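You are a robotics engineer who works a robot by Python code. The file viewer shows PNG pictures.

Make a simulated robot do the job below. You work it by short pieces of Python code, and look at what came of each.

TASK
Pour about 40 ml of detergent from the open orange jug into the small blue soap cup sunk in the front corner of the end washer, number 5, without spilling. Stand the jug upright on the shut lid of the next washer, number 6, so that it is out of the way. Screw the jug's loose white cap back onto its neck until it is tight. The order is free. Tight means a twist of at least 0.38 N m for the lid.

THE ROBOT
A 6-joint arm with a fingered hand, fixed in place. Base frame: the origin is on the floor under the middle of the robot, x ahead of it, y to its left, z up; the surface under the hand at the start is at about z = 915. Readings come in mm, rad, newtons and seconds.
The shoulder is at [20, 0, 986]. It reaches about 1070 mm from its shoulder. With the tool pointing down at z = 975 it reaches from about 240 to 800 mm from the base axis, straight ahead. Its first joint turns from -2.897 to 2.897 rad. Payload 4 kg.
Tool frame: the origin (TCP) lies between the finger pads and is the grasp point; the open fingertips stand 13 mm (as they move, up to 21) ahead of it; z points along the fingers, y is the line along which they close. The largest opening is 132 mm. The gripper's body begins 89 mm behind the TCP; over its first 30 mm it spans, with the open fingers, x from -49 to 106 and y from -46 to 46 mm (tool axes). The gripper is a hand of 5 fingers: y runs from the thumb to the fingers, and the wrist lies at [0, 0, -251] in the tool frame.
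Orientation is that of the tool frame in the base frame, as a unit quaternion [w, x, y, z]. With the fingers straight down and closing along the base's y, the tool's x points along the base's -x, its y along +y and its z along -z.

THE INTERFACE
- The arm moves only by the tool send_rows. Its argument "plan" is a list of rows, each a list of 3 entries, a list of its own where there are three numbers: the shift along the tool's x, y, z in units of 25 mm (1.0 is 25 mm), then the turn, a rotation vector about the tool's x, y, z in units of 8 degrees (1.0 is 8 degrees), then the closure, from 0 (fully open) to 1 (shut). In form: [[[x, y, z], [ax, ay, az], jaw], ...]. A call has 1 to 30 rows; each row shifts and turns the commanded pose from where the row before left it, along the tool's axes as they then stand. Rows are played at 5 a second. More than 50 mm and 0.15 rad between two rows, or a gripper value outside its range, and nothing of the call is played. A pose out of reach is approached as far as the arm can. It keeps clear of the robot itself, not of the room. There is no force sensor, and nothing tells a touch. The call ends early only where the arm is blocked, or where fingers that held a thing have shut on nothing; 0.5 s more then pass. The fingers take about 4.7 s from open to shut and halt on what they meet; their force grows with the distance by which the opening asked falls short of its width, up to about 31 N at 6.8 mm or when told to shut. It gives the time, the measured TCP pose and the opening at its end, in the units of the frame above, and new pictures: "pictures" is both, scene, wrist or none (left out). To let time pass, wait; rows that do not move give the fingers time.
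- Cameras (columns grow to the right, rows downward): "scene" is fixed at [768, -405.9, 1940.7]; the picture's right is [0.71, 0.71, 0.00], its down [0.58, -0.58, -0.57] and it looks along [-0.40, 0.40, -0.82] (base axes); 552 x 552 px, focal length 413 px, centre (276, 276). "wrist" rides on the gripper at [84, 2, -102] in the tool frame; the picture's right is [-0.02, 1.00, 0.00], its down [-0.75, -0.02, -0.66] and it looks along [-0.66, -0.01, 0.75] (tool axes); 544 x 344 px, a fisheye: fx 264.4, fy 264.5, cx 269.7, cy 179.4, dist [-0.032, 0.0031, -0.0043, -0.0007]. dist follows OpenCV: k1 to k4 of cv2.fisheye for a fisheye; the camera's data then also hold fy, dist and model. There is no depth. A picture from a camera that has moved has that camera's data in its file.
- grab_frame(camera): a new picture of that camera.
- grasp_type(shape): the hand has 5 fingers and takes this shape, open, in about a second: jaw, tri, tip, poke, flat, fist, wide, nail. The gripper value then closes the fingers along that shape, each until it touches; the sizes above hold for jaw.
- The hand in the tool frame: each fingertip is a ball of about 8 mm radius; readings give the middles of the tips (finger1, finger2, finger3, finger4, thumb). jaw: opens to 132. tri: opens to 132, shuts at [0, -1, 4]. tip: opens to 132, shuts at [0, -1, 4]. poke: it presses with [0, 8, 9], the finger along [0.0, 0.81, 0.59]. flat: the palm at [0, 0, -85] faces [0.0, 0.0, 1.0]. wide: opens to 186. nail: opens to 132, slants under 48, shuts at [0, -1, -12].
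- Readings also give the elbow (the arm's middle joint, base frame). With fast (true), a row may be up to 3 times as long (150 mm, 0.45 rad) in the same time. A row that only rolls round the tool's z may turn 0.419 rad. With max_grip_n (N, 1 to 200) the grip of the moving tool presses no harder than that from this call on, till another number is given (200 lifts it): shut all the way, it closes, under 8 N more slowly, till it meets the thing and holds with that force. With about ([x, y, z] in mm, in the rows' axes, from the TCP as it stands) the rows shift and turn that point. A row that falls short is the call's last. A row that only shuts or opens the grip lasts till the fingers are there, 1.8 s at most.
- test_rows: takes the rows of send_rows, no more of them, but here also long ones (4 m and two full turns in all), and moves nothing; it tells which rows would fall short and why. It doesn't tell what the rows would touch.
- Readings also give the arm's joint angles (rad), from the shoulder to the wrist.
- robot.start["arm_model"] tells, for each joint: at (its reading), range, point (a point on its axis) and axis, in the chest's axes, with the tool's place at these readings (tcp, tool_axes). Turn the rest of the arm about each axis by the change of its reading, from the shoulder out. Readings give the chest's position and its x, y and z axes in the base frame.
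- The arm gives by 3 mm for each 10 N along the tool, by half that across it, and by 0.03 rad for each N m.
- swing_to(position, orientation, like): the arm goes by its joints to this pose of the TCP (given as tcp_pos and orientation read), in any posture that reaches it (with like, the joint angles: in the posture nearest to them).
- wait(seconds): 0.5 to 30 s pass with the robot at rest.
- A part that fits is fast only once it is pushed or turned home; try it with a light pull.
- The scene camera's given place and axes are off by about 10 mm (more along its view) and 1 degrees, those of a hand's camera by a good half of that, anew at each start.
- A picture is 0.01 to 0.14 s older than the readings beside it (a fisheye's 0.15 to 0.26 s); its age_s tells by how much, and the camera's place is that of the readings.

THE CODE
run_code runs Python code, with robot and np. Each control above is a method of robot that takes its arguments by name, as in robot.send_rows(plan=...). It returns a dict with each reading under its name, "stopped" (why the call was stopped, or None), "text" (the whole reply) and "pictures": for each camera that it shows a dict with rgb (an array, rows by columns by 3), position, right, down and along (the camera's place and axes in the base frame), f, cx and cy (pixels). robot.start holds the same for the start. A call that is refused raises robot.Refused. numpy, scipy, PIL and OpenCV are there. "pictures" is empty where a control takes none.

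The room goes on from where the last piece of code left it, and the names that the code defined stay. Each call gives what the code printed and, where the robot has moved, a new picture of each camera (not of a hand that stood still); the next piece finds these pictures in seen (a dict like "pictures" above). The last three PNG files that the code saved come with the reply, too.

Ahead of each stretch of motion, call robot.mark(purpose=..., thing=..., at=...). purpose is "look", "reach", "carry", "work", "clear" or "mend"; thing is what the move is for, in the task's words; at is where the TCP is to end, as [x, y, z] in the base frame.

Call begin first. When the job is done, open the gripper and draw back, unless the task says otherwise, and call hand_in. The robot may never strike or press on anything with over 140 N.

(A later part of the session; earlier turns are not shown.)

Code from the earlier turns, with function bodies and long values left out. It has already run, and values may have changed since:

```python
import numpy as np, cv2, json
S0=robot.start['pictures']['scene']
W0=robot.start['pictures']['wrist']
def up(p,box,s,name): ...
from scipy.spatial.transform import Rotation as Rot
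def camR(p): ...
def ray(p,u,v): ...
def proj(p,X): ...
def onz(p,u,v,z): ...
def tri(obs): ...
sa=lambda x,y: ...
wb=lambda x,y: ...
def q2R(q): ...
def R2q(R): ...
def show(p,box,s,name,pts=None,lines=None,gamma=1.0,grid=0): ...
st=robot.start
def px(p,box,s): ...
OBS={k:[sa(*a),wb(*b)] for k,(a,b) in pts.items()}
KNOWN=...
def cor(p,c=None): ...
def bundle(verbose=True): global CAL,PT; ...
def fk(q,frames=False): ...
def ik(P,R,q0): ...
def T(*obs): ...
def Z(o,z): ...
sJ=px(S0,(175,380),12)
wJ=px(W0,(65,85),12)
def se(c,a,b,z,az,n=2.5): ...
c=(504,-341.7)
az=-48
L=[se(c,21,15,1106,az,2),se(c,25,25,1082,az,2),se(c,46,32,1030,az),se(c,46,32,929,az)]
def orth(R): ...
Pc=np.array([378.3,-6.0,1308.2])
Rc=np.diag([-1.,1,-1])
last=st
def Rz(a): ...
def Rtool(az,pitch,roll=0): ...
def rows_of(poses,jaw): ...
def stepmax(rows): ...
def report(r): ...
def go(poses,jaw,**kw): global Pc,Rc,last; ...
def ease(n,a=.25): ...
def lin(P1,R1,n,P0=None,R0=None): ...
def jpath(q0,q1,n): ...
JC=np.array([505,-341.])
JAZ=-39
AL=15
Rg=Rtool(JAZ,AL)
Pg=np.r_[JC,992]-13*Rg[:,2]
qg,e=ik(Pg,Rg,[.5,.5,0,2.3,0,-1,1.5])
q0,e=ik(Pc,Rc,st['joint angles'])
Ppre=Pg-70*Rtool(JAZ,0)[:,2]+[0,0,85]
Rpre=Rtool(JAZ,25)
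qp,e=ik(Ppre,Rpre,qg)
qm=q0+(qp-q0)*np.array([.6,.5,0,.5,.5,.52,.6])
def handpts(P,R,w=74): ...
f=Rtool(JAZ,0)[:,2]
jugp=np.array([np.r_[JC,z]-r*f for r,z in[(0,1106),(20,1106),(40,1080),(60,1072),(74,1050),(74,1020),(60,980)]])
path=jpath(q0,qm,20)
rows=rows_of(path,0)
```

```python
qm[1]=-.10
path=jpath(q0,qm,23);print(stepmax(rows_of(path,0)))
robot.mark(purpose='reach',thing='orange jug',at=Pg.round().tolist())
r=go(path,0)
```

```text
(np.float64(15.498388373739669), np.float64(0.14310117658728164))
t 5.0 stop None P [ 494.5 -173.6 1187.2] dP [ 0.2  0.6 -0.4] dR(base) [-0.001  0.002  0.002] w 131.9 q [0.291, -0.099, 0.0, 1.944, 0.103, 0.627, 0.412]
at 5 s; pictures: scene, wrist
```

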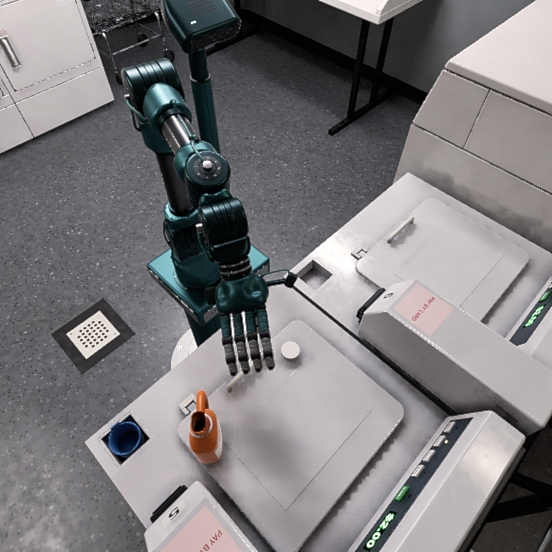

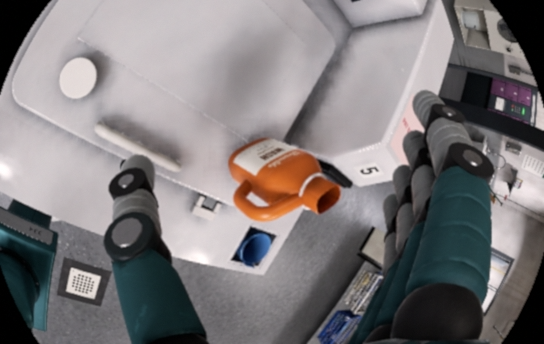

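```python
S1,W1=seen['scene'],seen['wrist'];r1=last
def tipsof(r): return np.array(r['tcp_pos'])+np.array(r['fingertips'])@q2R(r['orientation']).T
show(W1,(180,120,400,290),6,'a.png')
show(W1,(0,20,200,190),6,'b.png')
show(cor(S1),(200,290,320,400),9,'c.png',tipsof(r1))
```

```text
at 5 s; pictures: a.png, b.png, c.png
```

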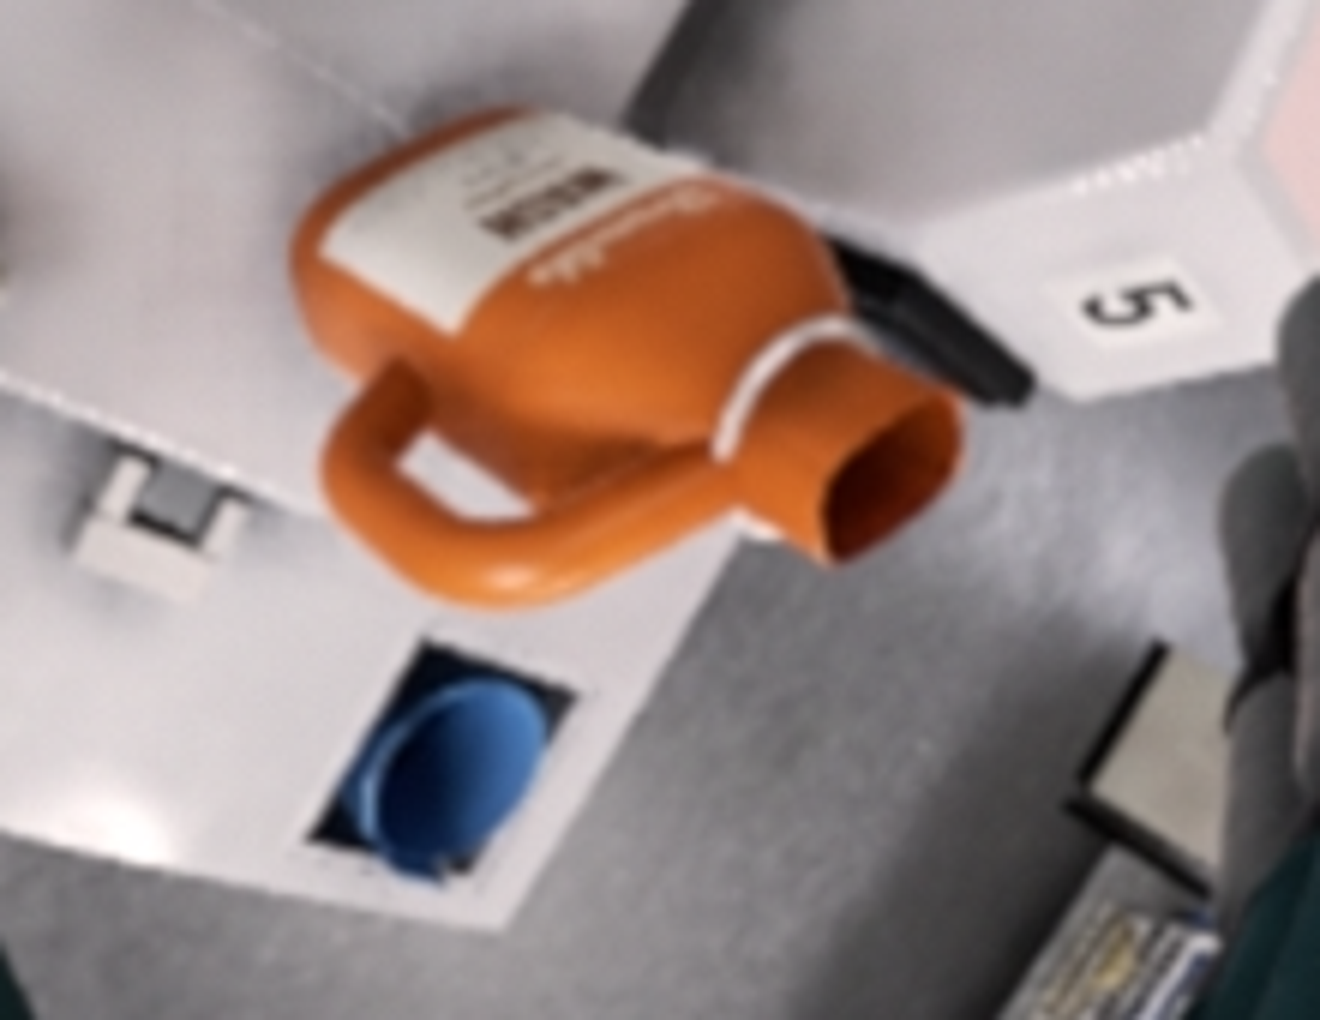

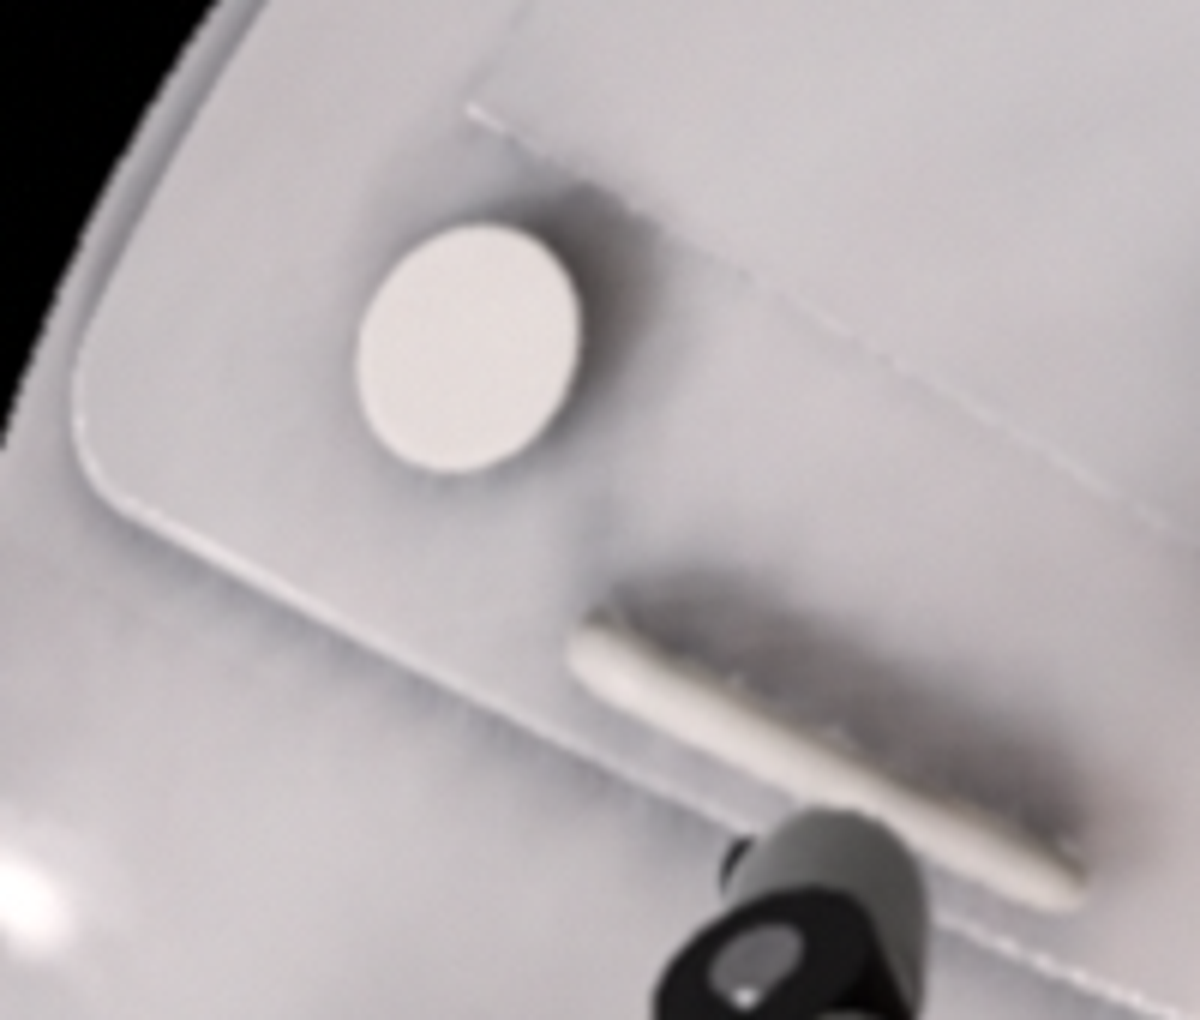

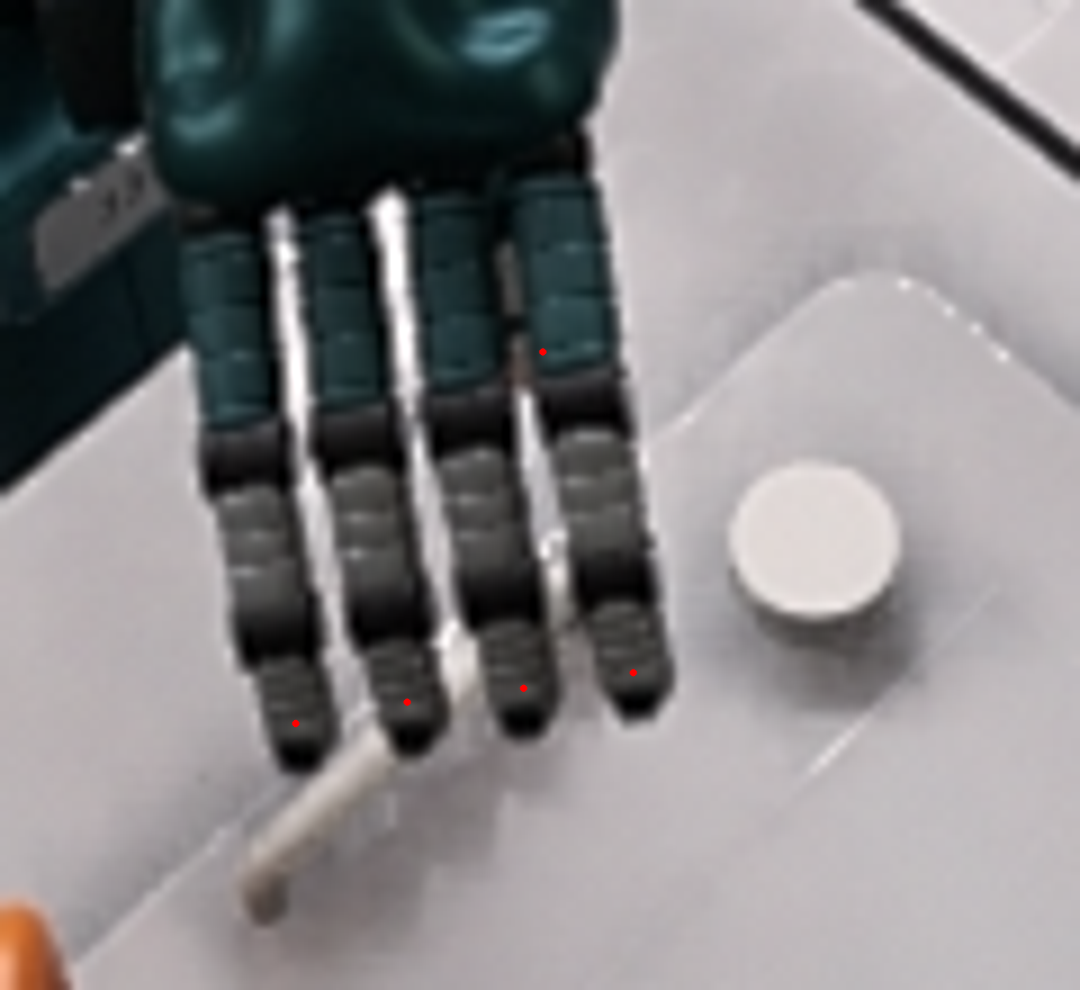

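```python
a1=px(W1,(180,120),6);b1=px(W1,(0,20),6);c1=px(S1,(200,290),9)
for k,o in {'corner':a1(500,931),'h2':a1(305,840),'h3':a1(427,637),'h4':a1(583,692),'five':a1(1137,305),'mouth':a1(890,478),'latchA':a1(190,603),'latchB':a1(72,553),'cap':b1(469,347)}.items(): OBS[k].append(o)
OBS['cup'].append(a1(455,777))
OBS['labA']=[wJ(625,435),a1(455,335)];OBS['labB']=[wJ(790,258),a1(320,255)]
t1=tipsof(r1)
KNOWN+=[(c1(632,672),t1[0],.5),(c1(520,692),t1[1],.5),(c1(409,708),t1[2],.5),(c1(297,727),t1[3],.5)]
bundle()
f=Rtool(JAZ,0)[:,2]
def onplane(o,P,n):
    oo,d=ray(cor(o[0]),o[1],o[2]);return oo+d*((P-oo)@n)/(d@n)
JC=PT['mouth'][:2]
for az in(-36,-39,-42):
    f=Rtool(az,0)[:,2];n=Rtool(az,0)[:,1]
    H=np.array([onplane(a1(*p),PT['mouth'],n) for p in[(720,480),(620,525),(540,560),(480,565),(420,538),(370,490),(360,455),(380,415),(405,385)]])
    print(az,np.c_[(H-PT['mouth'])@f,H[:,2]].round().tolist())
    if az==-39:HH=H
az=-39;c=JC
L=[se(c,20.5,13.5,PT['mouth'][2],az),se(c,23.5,23.5,PT['mouth'][2]-23,az,2),se(c,44,29,1020,az),se(c,44,29,935,az),HH]
show(cor(S0),(175,380,240,475),10,'a.png',lines=L)
show(cor(W0),(65,85,145,175),10,'b.png',lines=L)
show(cor(W1),(215,125,355,235),8,'c.png',lines=L)
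```

```text
corner [ 289.6 -543.5  915.9] [-0.  -0.1  0.  -0.5  0.5 -0.3]
h1 [ 310.3 -512.9  915.9] [ 0.2  0.1 -0.3 -0.2]
h2 [ 309.6 -431.9  915.8] [ 0.2 -0.1  0.2 -0.2  0.4  0.1]
h3 [ 390.2 -432.4  915.9] [ 0.2  0.5  0.2  0.  -0.2  0.4]
h4 [ 390.8 -511.3  915.9] [-0.1  0.1  0.1  0.1 -0.2 -0. ]
cap [481.  -50.1 957.1] [ 0.2  0.5  0.1  0.3 -0.2  0.3]
latchA [ 380.2 -337.4  928.1] [ 0.  -0.3  0.4 -0.4  0.7 -0.1]
latchB [ 380.7 -295.3  926.9] [ 0.1  0.2 -0.   0.2 -0.2  0.2]
mouth [ 502.3 -340.8 1106. ] [-0.2 -0.2 -0.2  0.2 -0.2 -0.2]
five [ 584.1 -472.2 1059.9] [ 0.1 -0.  -0.2 -0.1 -0.  -0.1]
handleL [ 439.1 -224.2  956.6] [ 0.  0. -0. -0.]
handleR [ 440.  -104.3  950.8] [ 0.7 -0.1 -0.4 -0.3]
cup [ 348.7 -473.5  918.9] [-0.2 -0.3 -0.1 -0.1  0.1 -0.5]
g1 [306.4 153.7 915.9] [-0.4  0.2  0.2  0.1]
g2 [306.2 234.8 915.9] [ 0.1 -0.  -0.  -0.1]
g3 [386.8 235.8 915.9] [ 0.1  0.1  0.  -0. ]
g4 [382.7 154.1 915.7] [-1.5 -0.6  0.1  0.9]
six [ 581.9  194.3 1058.7] [-0.2  0.2  0.2  0.1]
latchA6 [377.1 334.4 921.5] [-0.1  0.2  0.2  0. ]
start [ 870.3 -129.1  988.6] [-0.   0.   0.1  0. ]
b1 [868.4 -70.8 987.1] [ 0.1 -0.1 -0.2 -0.1]
b4 [869.3  56.8 986.8] [-0.2  0.2  0.3  0.2]
led [ 878.6   14.1 1009.4] [ 0.1 -0.1 -0.2 -0.1]
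pan1 [ 888.8   85.5 1035.2] [-0.2  0.2  0.4  0.2]
hL6 [438.8 435.9 955.1] [ 0.4 -1.  -0.8 -0.1]
labA [ 483.7 -298.7 1020.3] [-0.1  0.  -0.  -0. ]
labB [ 483.3 -297.5  959.9] [-0.2  0.1 -0.1 -0.1]
known [-0.4 -0.9];known [0.2 0.6];known [ 0.3 -0.1];known [-0.   0.1];known [-1.4 -0.5];known [-0.5 -0.5];known [0.3 1.2];known [-1.2  0.1];known [-1.5 -1.6];known [0.2 0.4];known [ 0.4 -0.1];known [-0.2 -0.3];known [-0.2  0. ];
CAL [ 7.776  6.783  7.738  0.771  0.174 -0.144 -1.912  1.904  2.949  0.057 -0.556  0.473] 
sd [1.975 2.306 2.032 0.155 0.137 0.11  1.011 0.763 0.906 0.112 0.13  0.145 1.347 1.915 1.759]
-36 [[-21.0, 1079.0], [-42.0, 1073.0], [-59.0, 1069.0], [-68.0, 1060.0], [-71.0, 1043.0], [-70.0, 1020.0], [-65.0, 1007.0], [-54.0, 998.0], [-44.0, 992.0]]
-39 [[-22.0, 1080.0], [-44.0, 1076.0], [-61.0, 1072.0], [-69.0, 1064.0], [-73.0, 1048.0], [-72.0, 1025.0], [-67.0, 1012.0], [-55.0, 1002.0], [-45.0, 996.0]]
-42 [[-23.0, 1082.0], [-45.0, 1079.0], [-63.0, 1076.0], [-72.0, 1069.0], [-75.0, 1053.0], [-74.0, 1030.0], [-69.0, 1017.0], [-57.0, 1006.0], [-47.0, 1000.0]]
at 5 s; pictures: a.png, b.png, c.png
```

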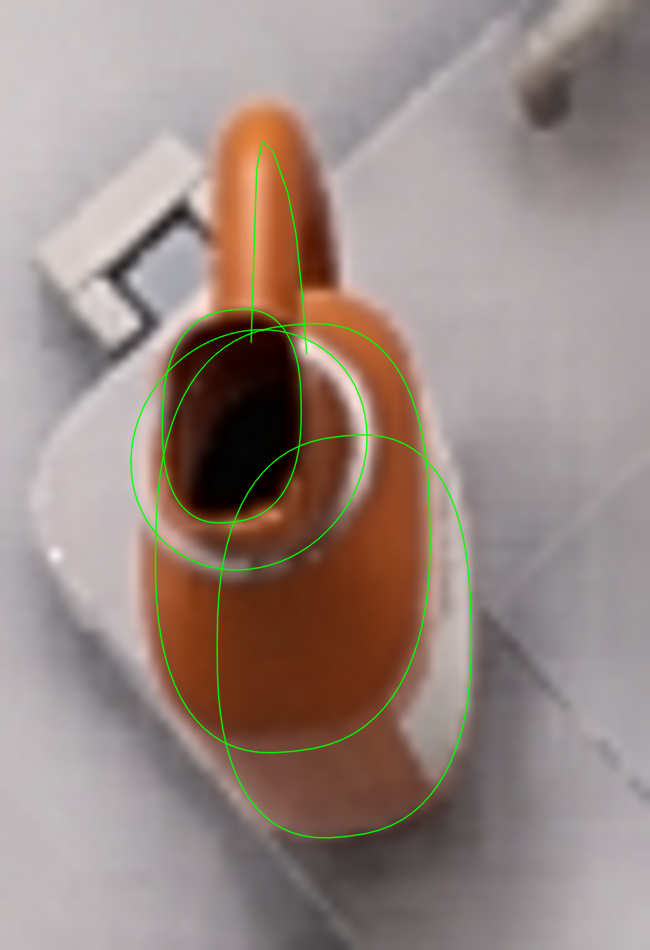

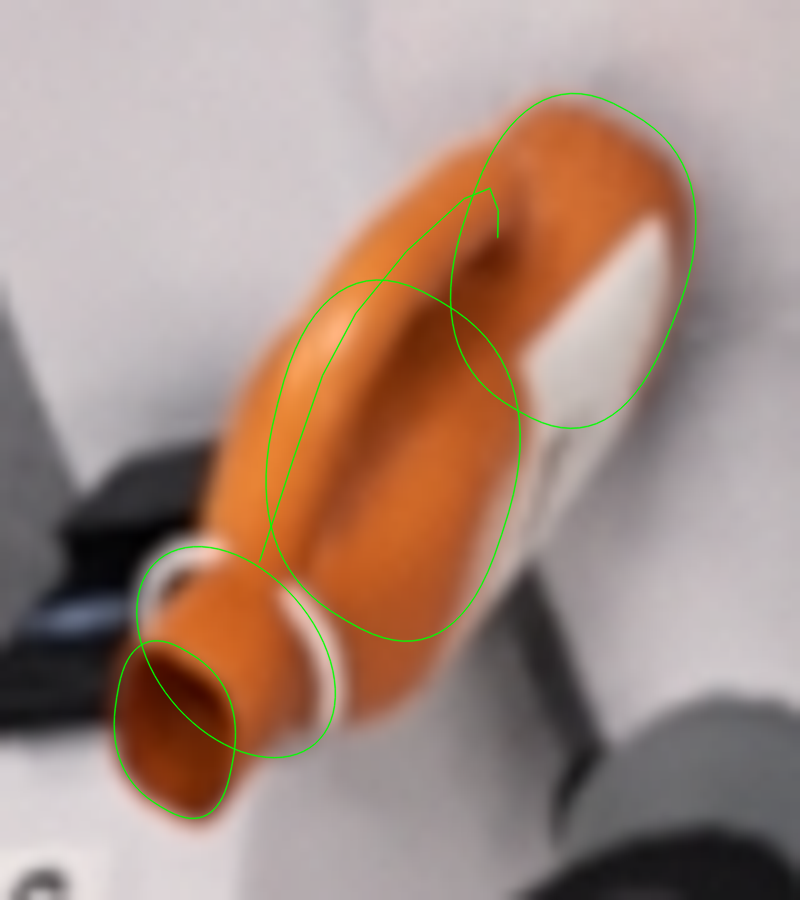

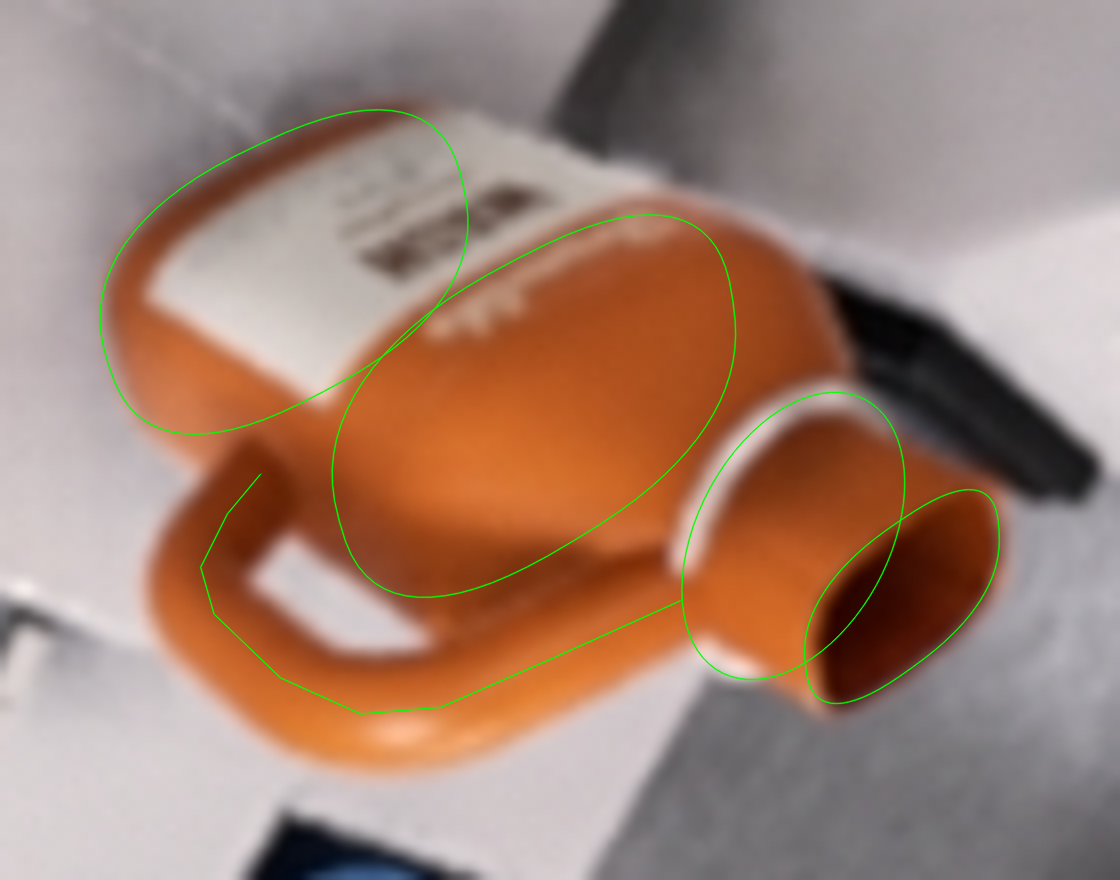

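```python
JC=np.array([502.8,-341.]);JAZ=-38;AL=15
Rg=Rtool(JAZ,AL);Pg=np.r_[JC,1000]-11*Rg[:,2]
qg,e=ik(Pg,Rg,qg);print(Pg,qg,e)
# camera in tool
Rm=q2R(r1['orientation']);Pm=np.array(r1['tcp_pos'])
def setcam():
    global camP,camRt
    w=cor(W1);camP=Rm.T@(w['position']-Pm);camRt=Rm.T@camR(w)
setcam();print(camP)
def vcam(P,R):
    q=dict(cor(W1));q['position']=P+R@camP;q['right'],q['down'],q['along']=(R@camRt).T;return q
Rj=Rg.T@Rz(JAZ);Pj=Rg.T@(np.r_[JC,1106]-Pg)   # jug (mouth centre) in tool
JUG=[se((0,0),a,b,z,0) for a,b,z in[(21,14,0),(21,14,-28),(33,22,-43),(44,29,-60),(44,29,-90),(44,29,-130),(44,29,-176)]]
JP=np.vstack(JUG)
CUP=PT['cup'].copy()
def pourpose(lip,az,beta,rho):
    R=Rtool(az,beta,-rho);rim=(Pj+JUG[0]@Rj.T)@R.T;l=rim[rim[:,2].argmin()]
    return np.array(lip)-l,R
def floorz(X):
    z=np.where((X[:,0]>284)&(X[:,1]>-549),919,0.);z=np.where((X[:,0]>376)&(X[:,1]>-372),932,z);return z
for beta in(15,25):
  for rho in(45,60,70,80):
    P,R=pourpose(CUP+[0,0,70],-64,beta,rho);X=P+(Pj+JP@Rj.T)@R.T
    q,e=ik(P,R,qg);u=R@Rj[:,2]
    print(beta,rho,'tilt',np.degrees(np.arccos(u[2])).round(1),P.round(),'clear',(X[:,2]-floorz(X)).min().round(),q,round(e,2),proj(vcam(P,R),[CUP,CUP-[0,0,45]]).round().tolist())
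for xy in[(545,400),(560,420)]:
    az=np.degrees(np.arctan2(xy[1],xy[0]-20));R=Rtool(az,AL);P=np.r_[xy,1000]-11*R[:,2];print(az,ik(P,R,qg))
    print('cap',ik(np.r_[xy,1150],Rtool(az,90),q0))
```

```text
[ 494.427 -334.458 1002.847] [ 0.511  0.364  0.     2.494  0.276 -1.005  1.846] 4.4950102748190417e-13
[  81.734    1.927 -100.919]
15 45 tilt 43.4 [ 272. -505.  925.] clear -35.0 [ 1.051  0.575  0.     2.566  0.222 -1.3    1.016] 1.9 [[132.0, 69.0], [110.0, 121.0]]
15 60 tilt 57.8 [ 261. -515.  947.] clear 9.0 [ 1.22   0.513  0.     2.554 -0.293 -1.22   0.221] 0.0 [[109.0, 45.0], [79.0, 89.0]]
15 70 tilt 67.3 [ 257. -520.  964.] clear 21.0 [ 1.235  0.464  0.     2.541 -0.286 -1.155  0.056] 0.0 [[100.0, 25.0], [65.0, 64.0]]
15 80 tilt 76.8 [ 257. -525.  982.] clear 34.0 [ 1.228  0.414  0.     2.519 -0.231 -1.087 -0.06 ] 0.0 [[91.0, 6.0], [53.0, 39.0]]
25 45 tilt 43.2 [ 263. -489.  927.] clear -7.0 [ 1.093  0.434  0.     2.566  0.04  -0.992  0.83 ] 0.0 [[153.0, 48.0], [134.0, 92.0]]
25 60 tilt 56.8 [ 255. -504.  949.] clear 6.0 [ 1.165  0.381  0.     2.527 -0.069 -0.899  0.449] 0.0 [[132.0, 29.0], [106.0, 66.0]]
25 70 tilt 65.9 [ 253. -513.  965.] clear 17.0 [ 1.187  0.346  0.     2.496 -0.094 -0.831  0.25 ] 0.0 [[121.0, 14.0], [91.0, 46.0]]
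25 80 tilt 74.8 [ 253. -520.  981.] clear 30.0 [ 1.195  0.31   0.     2.466 -0.098 -0.765  0.073] 0.0 [[116.0, -4.0], [83.0, 22.0]]
37.30394827798343 (array([-0.651,  0.438,  0.   ,  2.301, -0.001, -0.906,  1.57 ]), np.float64(2.2048159917536308e-13))
cap (array([-0.651,  0.657,  0.   ,  0.803, -0.   ,  1.682,  1.571]), np.float64(2.3129448610533813e-13))
37.8749836510982 (array([-0.661,  0.468,  0.   ,  2.231, -0.001, -0.867,  1.57 ]), np.float64(3.561876008893658e-13))
cap (array([-0.661,  0.763,  0.   ,  0.596,  0.   ,  1.783,  1.571]), np.float64(3.636372853914237e-13))
at 5 s; pictures: none, as the robot has not moved
```

```python
from scipy.interpolate import CubicSpline, PchipInterpolator
def jspline(Q,n,a=.25):
    Q=np.array(Q);F=[fk(q) for q in Q]
    dist=lambda A,B:np.hypot(np.linalg.norm(A[0]-B[0]),180*Rot.from_matrix(A[1].T@B[1]).magnitude())
    d=np.r_[0,np.cumsum([dist(F[i],F[i+1]) for i in range(len(Q)-1)])]
    cs=PchipInterpolator(d/d[-1],Q)
    return [fk(cs(min(s,1))) for s in ease(n,a)]
qc,_=ik(Pc,Rc,last['joint angles'])
f=Rtool(JAZ,0)[:,2]
Ppre=Pg-65*f+[0,0,85];qp,e=ik(Ppre,Rtool(JAZ+2,27),qg);print(qp,e)
Pn=Pg-22*Rg[:,2]+[0,0,4];qn,e=ik(Pn,Rg,qg);print(qn,e)
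path=jspline([qc,qp,qn],26);path[-1]=(Pn,Rg)
HH2=np.array([np.r_[JC,z]-r*f for r,z in[(22,1080),(44,1075),(60,1071),(69,1062),(72,1046),(72,1024),(66,1010),(55,1000)]])
JW=np.vstack([np.r_[JC,1106]+JP@Rz(JAZ).T,HH2])
print([int(np.linalg.norm(handpts(*p)[:,None]-JW[None],axis=2).min()) for p in path])
rows=rows_of(path,0);print(stepmax(rows));t=robot.test_rows(plan=rows)['text'];print(t)
```

```text
[ 0.579 -0.036  0.     2.45   0.047 -0.371  1.61 ] 1.7504813949179746e-12
[ 0.493  0.315  0.     2.546  0.31  -1.002  1.879] 3.1997239933860854e-13
[131, 123, 111, 96, 81, 69, 63, 54, 49, 42, 42, 46, 52, 59, 64, 69, 73, 76, 73, 60, 47, 44, 46, 41, 37, 36]
(np.float64(20.225046950593885), np.float64(0.11124735999702587))
every row is in reach
fingertips at the last pose, as now bent (base frame): [[443.0, -388.0, 1045.0], [439.0, -384.0, 1022.0], [434.0, -381.0, 999.0], [429.0, -377.0, 977.0], [527.0, -263.0, 1011.0]]
at 5 s; pictures: scene, wrist
```

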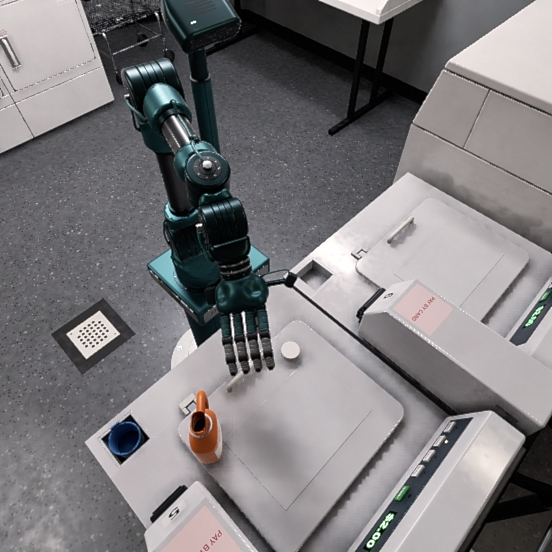

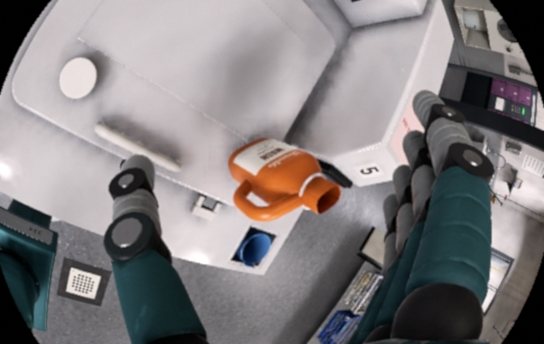

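```python
robot.mark(purpose='reach',thing='orange jug',at=Pg.round().tolist())
r=go(path,np.r_[np.zeros(21),np.linspace(.04,.2,5)]);print(r['fingertips'])
```

```text
t 10.7 stop None P [ 478.9 -320.9 1013.2] dP [1.2 0.5 0.7] dR(base) [ 0.001 -0.003  0.002] w 107.9 q [0.494, 0.312, 0.0, 2.543, 0.302, -0.998, 1.871]
[[35.0, 60.5, 4.3], [11.8, 60.9, 4.9], [-11.6, 60.0, 5.2], [-35.0, 61.1, 5.2], [0.2, -64.0, 4.0]]
at 11 s; pictures: scene, wrist
```

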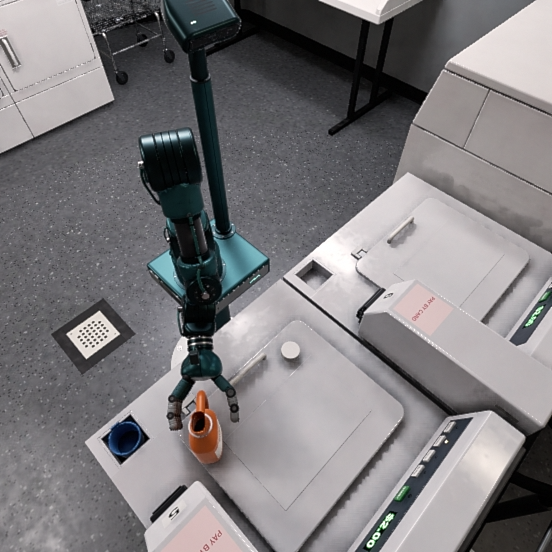

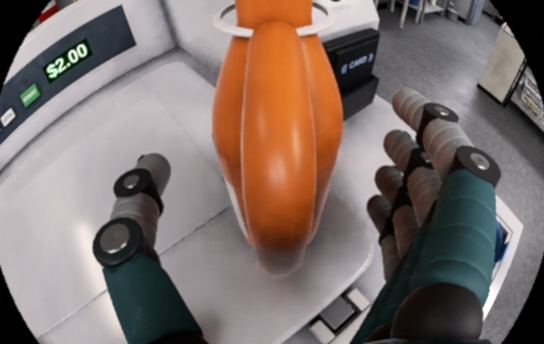

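```python
S2,W2=seen['scene'],seen['wrist'];r2=last
def jugL(M,R): return [M+l@R.T for l in JUG]+[M+se((0,0),23.5,23.5,-23,0,2)@R.T]+[M+((HH2-np.r_[502.8,-341,1106])@Rz(-38))@R.T]
L=jugL(np.r_[JC,1106],Rz(JAZ))
show(cor(W2),(0,0,544,344),2.5,'a.png',lines=L,pts=tipsof(r2))
P,R=np.array(r2['tcp_pos']),q2R(r2['orientation'])
palm=P+np.array([[45,-40,-85],[45,40,-85],[-45,40,-85],[-45,-40,-85],[45,-40,-85]])@R.T
show(cor(S2),(150,320,260,475),7,'b.png',lines=[palm],pts=tipsof(r2))
```

```text
at 11 s; pictures: a.png, b.png
```

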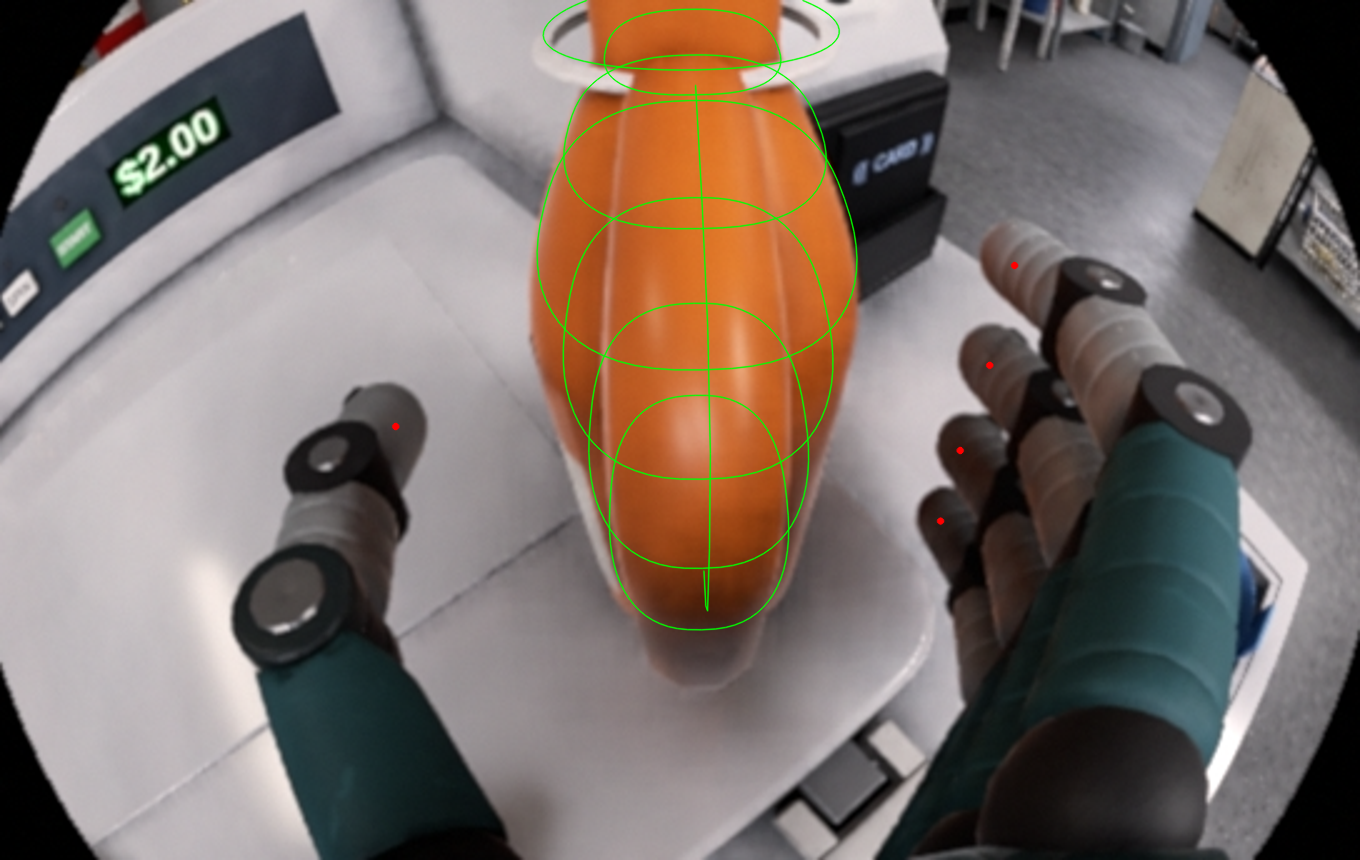

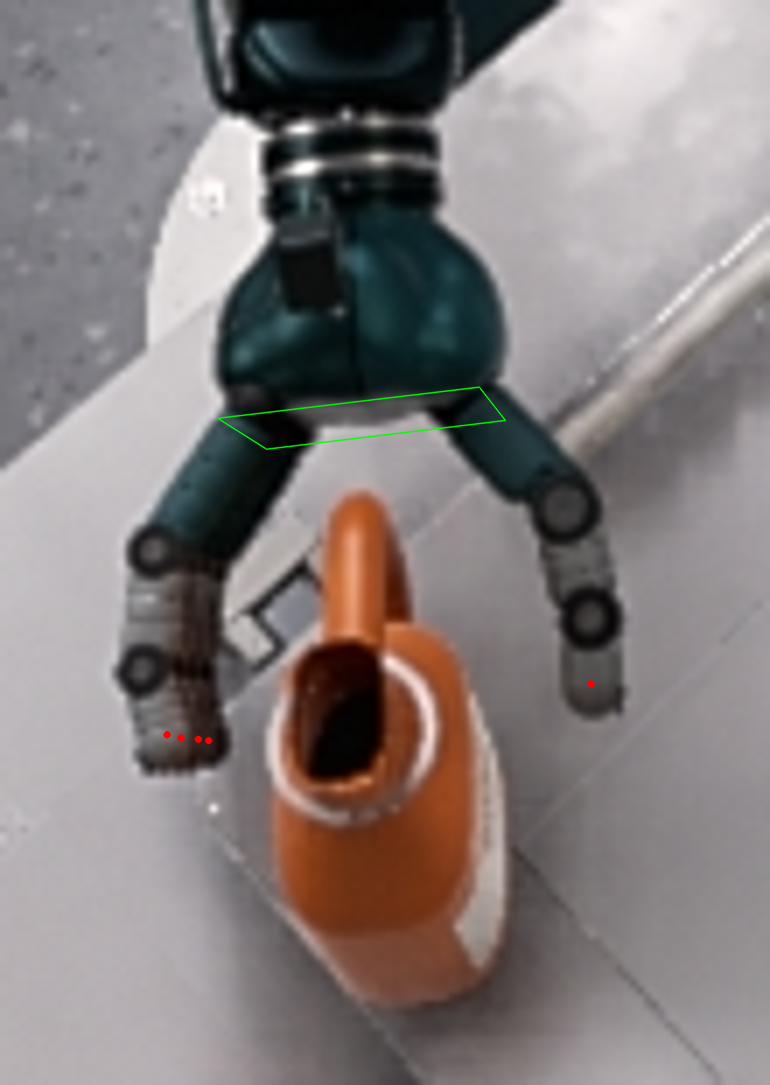

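```python
robot.mark(purpose='reach',thing='orange jug',at=Pg.round().tolist())
path=lin(Pg,Rg,5)+[(Pg,Rg)]
r=go(path,[.25,.3,.35,.4,.45,1.]);print(r['fingertips'])
```

```text
t 14.0 stop None P [ 495.7 -335.1 1002.3] dP [ 1.3 -0.6 -0.5] dR(base) [ 0.001 -0.001  0.002] w 51.6 q [0.513, 0.365, 0.0, 2.492, 0.267, -1.005, 1.84]
[[35.1, 30.4, 4.9], [11.2, 31.2, 5.2], [-12.2, 31.1, 3.9], [-35.1, 29.3, 5.0], [0.2, -38.9, 2.9]]
at 14 s; pictures: scene, wrist
```

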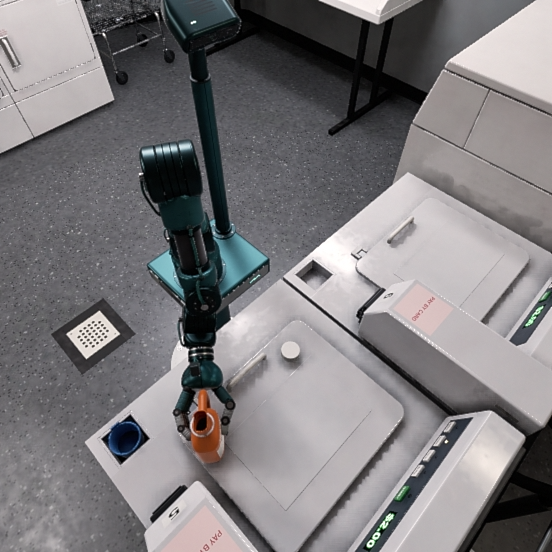

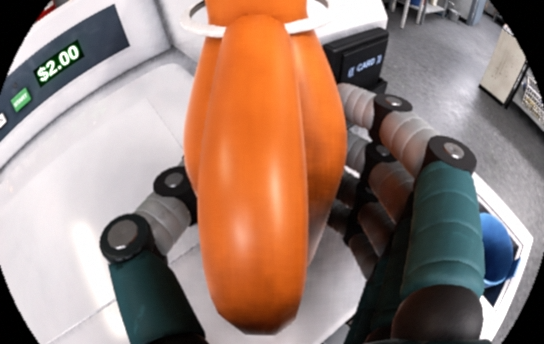

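```python
S3,W3=seen['scene'],seen['wrist'];r3=last
def PR(r): return np.array(r['tcp_pos']),q2R(r['orientation'])
P,R=PR(r3)
M=np.r_[JC,1106]-3.5*Rg[:,1]
L=jugL(M,Rz(JAZ))
show(cor(W3),(0,0,544,344),2.5,'a.png',lines=L,pts=tipsof(r3))
show(cor(S3),(150,340,260,475),7,'b.png',lines=[L[0],L[-1],L[-2]],pts=tipsof(r3))
show(cor(S3),(95,410,155,470),16,'c.png',lines=[se(CUP,39,39,919,0,2),se(CUP,31,31,868,0,2)],gamma=.55)
print(R.T@(M-P))
```

```text
[102.555  -3.382 -17.893]
at 14 s; pictures: a.png, b.png, c.png
```

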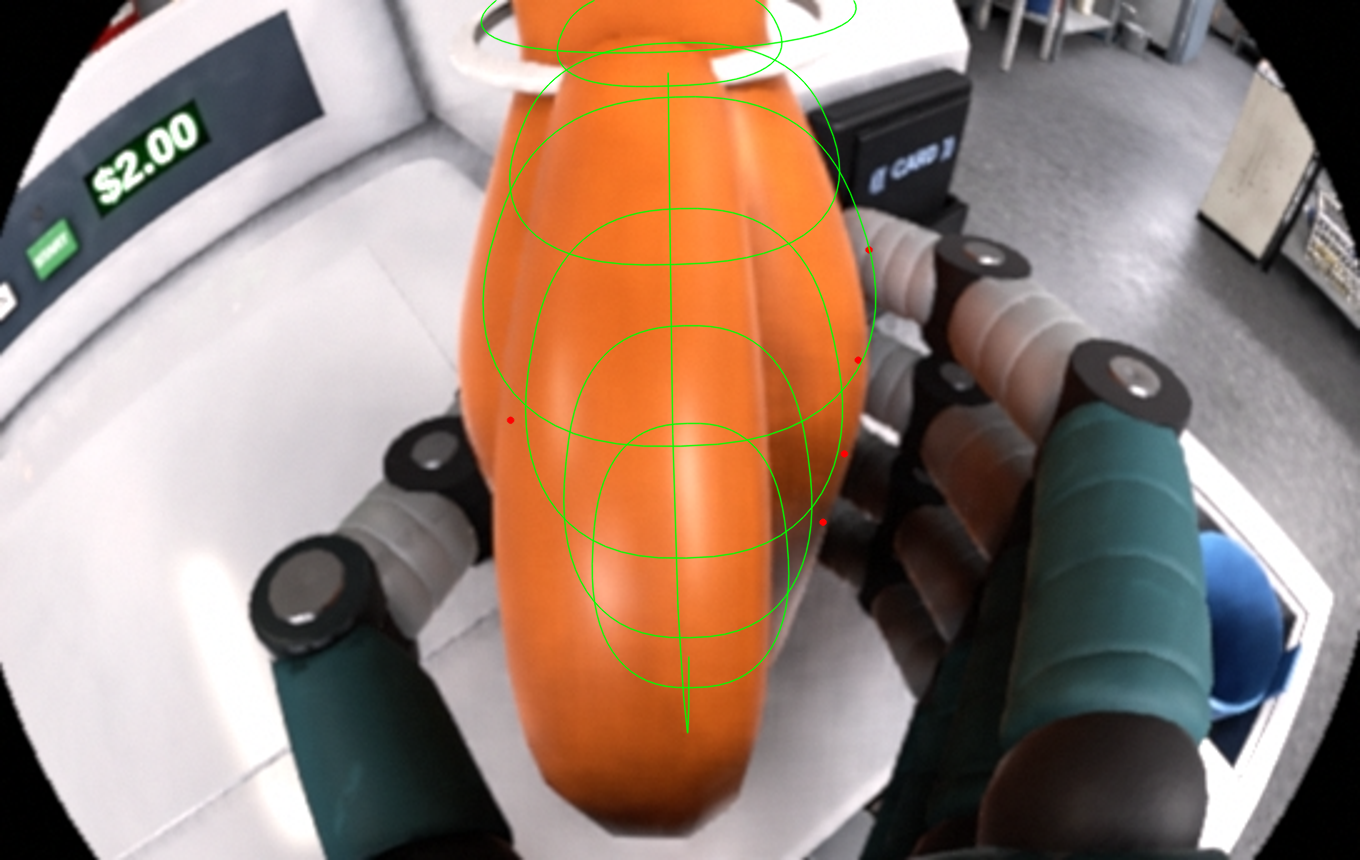

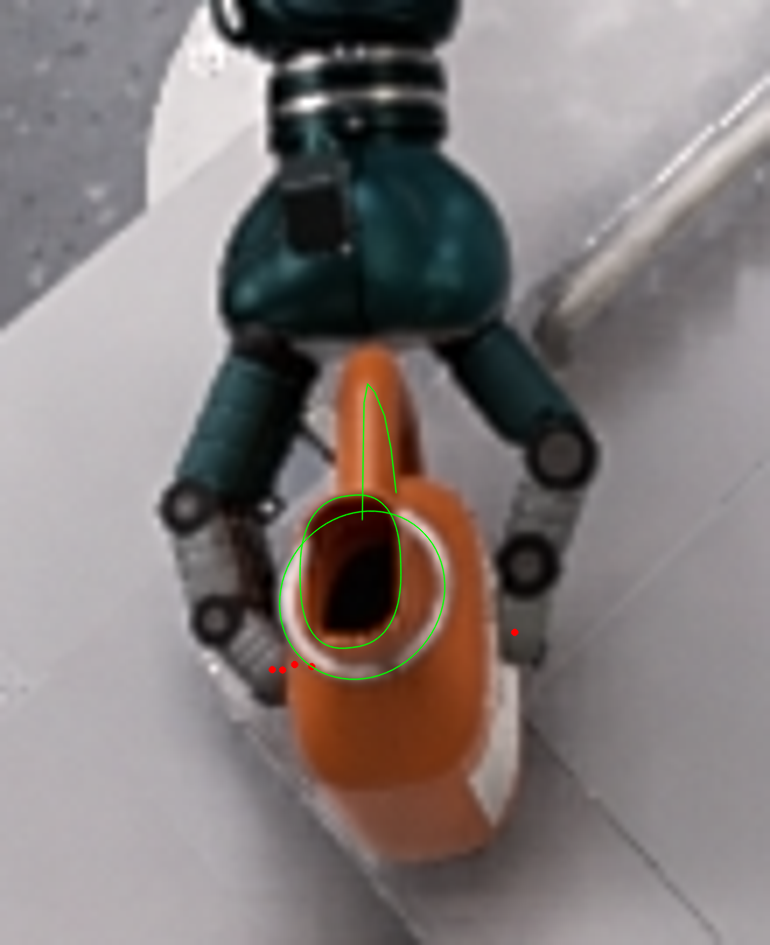

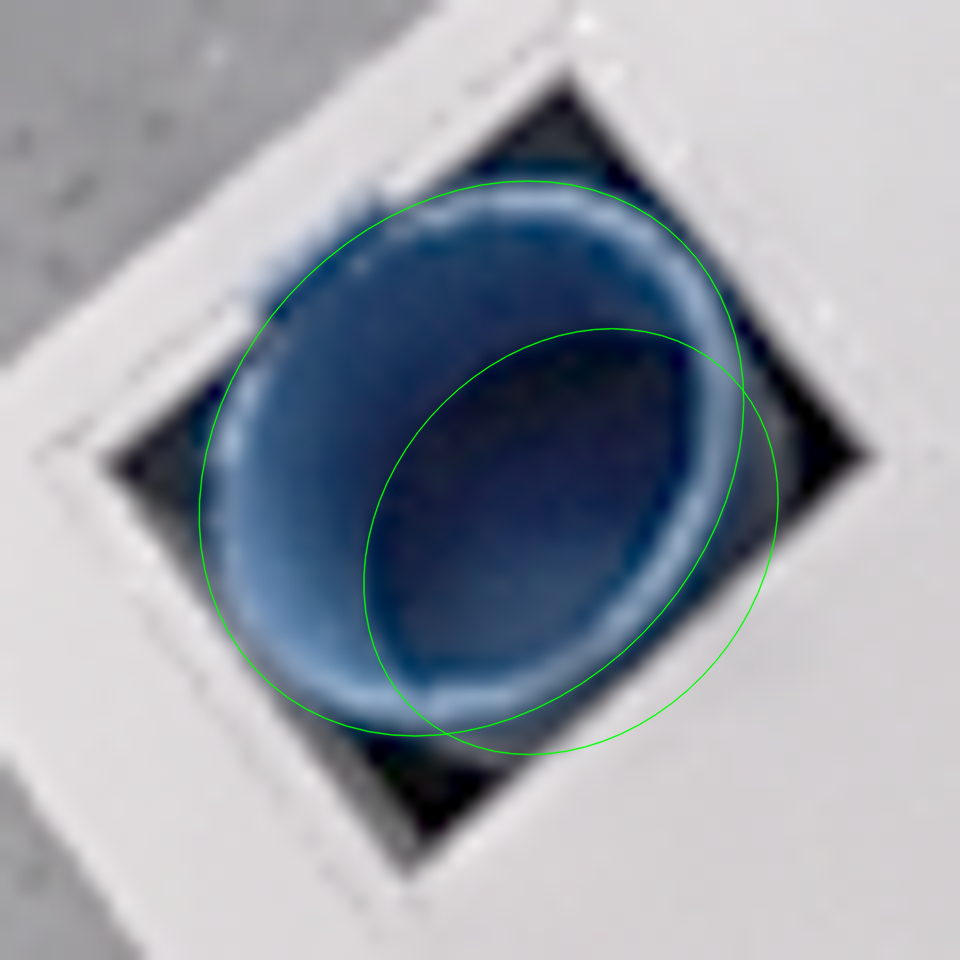

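```python
w2=px(W2,(0,0),2.5);w3=px(W3,(0,0),2.5)
print('box corner',T(sa(635,757),a1(910,235)))
print('reader top near',T(sa(562,775),w2(840,125)),'far',T(sa(415,915),w2(946,88),w3(968,85)))
print('reader low far',T(w2(946,195),wb(205,595)))
P,R=PR(r3);M=np.r_[JC,1106]-5*Rg[:,1]
Pj=R.T@(M-P);Rj=R.T@Rz(-38.5);Pj0,Rj0=Pj.copy(),Rj.copy()
def jugW(P,R): return P+(Pj+JP@Rj.T)@R.T
def tilt(R): return np.degrees(np.arccos((R@Rj[:,2])[2]))
def boxd(X,lo,hi): return np.linalg.norm(np.maximum(0,np.maximum(np.array(lo)-X,X-np.array(hi))),axis=1).min()
qc,_=ik(Pc,Rc,last['joint angles'])
qa,e1=ik(Pc+[-6,0,35],Rtool(-38,16),qc)
qb,e2=ik(np.array([385,-425,1060.]),Rtool(-48,17,-12),qa)
Ppp,Rpp=pourpose(CUP+[0,0,105],-64,16,55);qd,e3=ik(Ppp,Rpp,qb);print(qa,qb,qd,e1,e2,e3)
path=jspline([qc,qa,qb,qd],24)
for P,R in path:
    X=jugW(P,R);print(P.round(),round(tilt(R)),(X[:,2]-floorz(X)).min().round(),boxd(X,(505,-520,915),(600,-425,1040)).round(),boxd(X,(535,-545,915),(900,-400,1080)).round())
print(stepmax(rows_of(path,1)))
for rho,h in((55,105),(70,75),(80,60),(90,55),(100,55)):
    P,R=pourpose(CUP+[0,0,h],-64,16,rho);X=jugW(P,R);print(rho,round(tilt(R),1),P.round(),(X[:,2]-floorz(X)).min().round(),ik(P,R,qd),proj(vcam(P,R),[CUP,CUP-[0,0,40]]).round().tolist())
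```

```text
box corner (array([ 564.785, -410.467, 1024.311]), [0.5, 0.5])
reader top near (array([ 545.735, -436.498, 1013.877]), [2.0, 2.0]) far (array([ 545.293, -505.858, 1014.569]), [1.1, 0.8, 0.4])
reader low far (array([ 535.178, -507.22 ,  964.99 ]), [1.7, 1.7])
[ 0.545  0.252  0.     2.471  0.175 -0.864  1.737] [ 0.902  0.164  0.     2.48  -0.085 -0.774  1.283] [ 1.171  0.402  0.     2.538 -0.112 -1.087  0.496] 7.176497830224132e-13 4.085228042864839e-13 2.6994873027041737e-13
[ 494. -334. 1005.] 0 1.0 50.0 28.0
[ 494. -334. 1012.] 0 7.0 51.0 28.0
[ 492. -334. 1023.] 1 18.0 51.0 28.0
[ 490. -334. 1035.] 1 30.0 51.0 29.0
[ 485. -336. 1041.] 1 35.0 49.0 29.0
[ 476. -344. 1046.] 2 40.0 41.0 28.0
[ 461. -358. 1051.] 3 44.0 30.0 31.0
[ 444. -374. 1055.] 4 48.0 27.0 41.0
[ 425. -392. 1058.] 6 51.0 35.0 59.0
[ 406. -408. 1060.] 8 64.0 53.0 77.0
[ 388. -422. 1060.] 11 63.0 71.0 92.0
[ 373. -435. 1059.] 15 61.0 84.0 105.0
[ 358. -446. 1056.] 19 57.0 98.0 118.0
[ 343. -458. 1051.] 23 52.0 109.0 131.0
[ 329. -468. 1045.] 27 46.0 118.0 144.0
[ 315. -479. 1038.] 31 38.0 128.0 154.0
[ 302. -488. 1029.] 35 30.0 138.0 160.0
[ 290. -496. 1018.] 39 20.0 143.0 165.0
[ 280. -503. 1007.] 43 44.0 144.0 171.0
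[ 273. -508.  997.] 47 34.0 146.0 175.0
[ 267. -511.  989.] 49 26.0 148.0 178.0
[ 264. -513.  983.] 51 22.0 150.0 180.0
[ 262. -514.  979.] 53 40.0 151.0 181.0
[ 261. -514.  978.] 53 38.0 152.0 182.0
(np.float64(25.981826651614014), np.float64(0.0756386854856901))
55 52.9 [ 261. -514.  978.] 38.0 (array([ 1.171,  0.402,  0.   ,  2.538, -0.112, -1.087,  0.496]), np.float64(2.6994873027041737e-13)) [[89.0, 91.0], [75.0, 122.0]]
70 67.2 [ 256. -523.  973.] 25.0 (array([ 1.224,  0.425,  0.   ,  2.525, -0.223, -1.088,  0.121]), np.float64(7.216526538030571e-12)) [[88.0, 32.0], [61.0, 65.0]]
80 76.7 [ 257. -528.  976.] 24.0 (array([ 1.227,  0.422,  0.   ,  2.509, -0.221, -1.069, -0.05 ]), np.float64(2.9784466650139987e-13)) [[95.0, 0.0], [59.0, 31.0]]
90 86.0 [ 259. -531.  989.] 32.0 (array([ 1.211,  0.388,  0.   ,  2.492, -0.174, -1.022, -0.175]), np.float64(3.401892243269561e-13)) [[101.0, -23.0], [59.0, 3.0]]
100 95.3 [ 265. -532. 1006.] 44.0 (array([ 1.182,  0.343,  0.   ,  2.472, -0.11 , -0.962, -0.283]), np.float64(7.552236546497217e-12)) [[104.0, -41.0], [61.0, -23.0]]
at 14 s; pictures: none, as the robot has not moved
```

```python
robot.mark(purpose='carry',thing='orange jug',at=Ppp.round().tolist())
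path=jspline([qc,qa,qb,qd],28)
r=go(path,1);print(r['fingertips'])
```

```text
t 20.0 stop None P [ 261.4 -514.2  977.5] dP [-0.1 -0.3 -0.4] dR(base) [-0.002 -0.002 -0.   ] w 51.6 q [1.169, 0.401, 0.0, 2.536, -0.106, -1.086, 0.504]
[[35.1, 30.4, 4.9], [11.2, 31.2, 5.2], [-11.4, 29.6, 4.5], [-35.1, 29.3, 5.0], [0.2, -38.9, 2.9]]
at 20 s; pictures: scene, wrist
```

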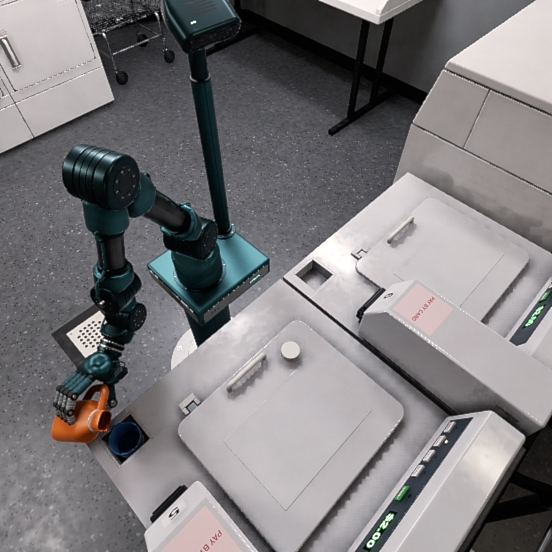

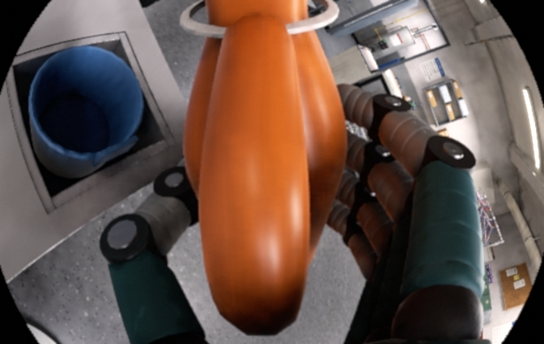

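```python
S4,W4=seen['scene'],seen['wrist'];r4=last
P,R=PR(r4);L=jugL(P+R@Pj,R@Rj)
show(cor(S4),(40,360,160,470),9,'a.png',lines=[L[0],L[-2]],gamma=.6)
show(cor(W4),(0,20,190,220),6,'b.png',gamma=.55)
show(cor(W4),(0,20,190,220),6,'c.png',lines=[se(CUP,39,39,919,0,2),se(CUP,31,31,868,0,2)],pts=np.array([PT[k] for k in('h1','h2','h3','h4')]),gamma=.55)
```

```text
at 20 s; pictures: a.png, b.png, c.png
```

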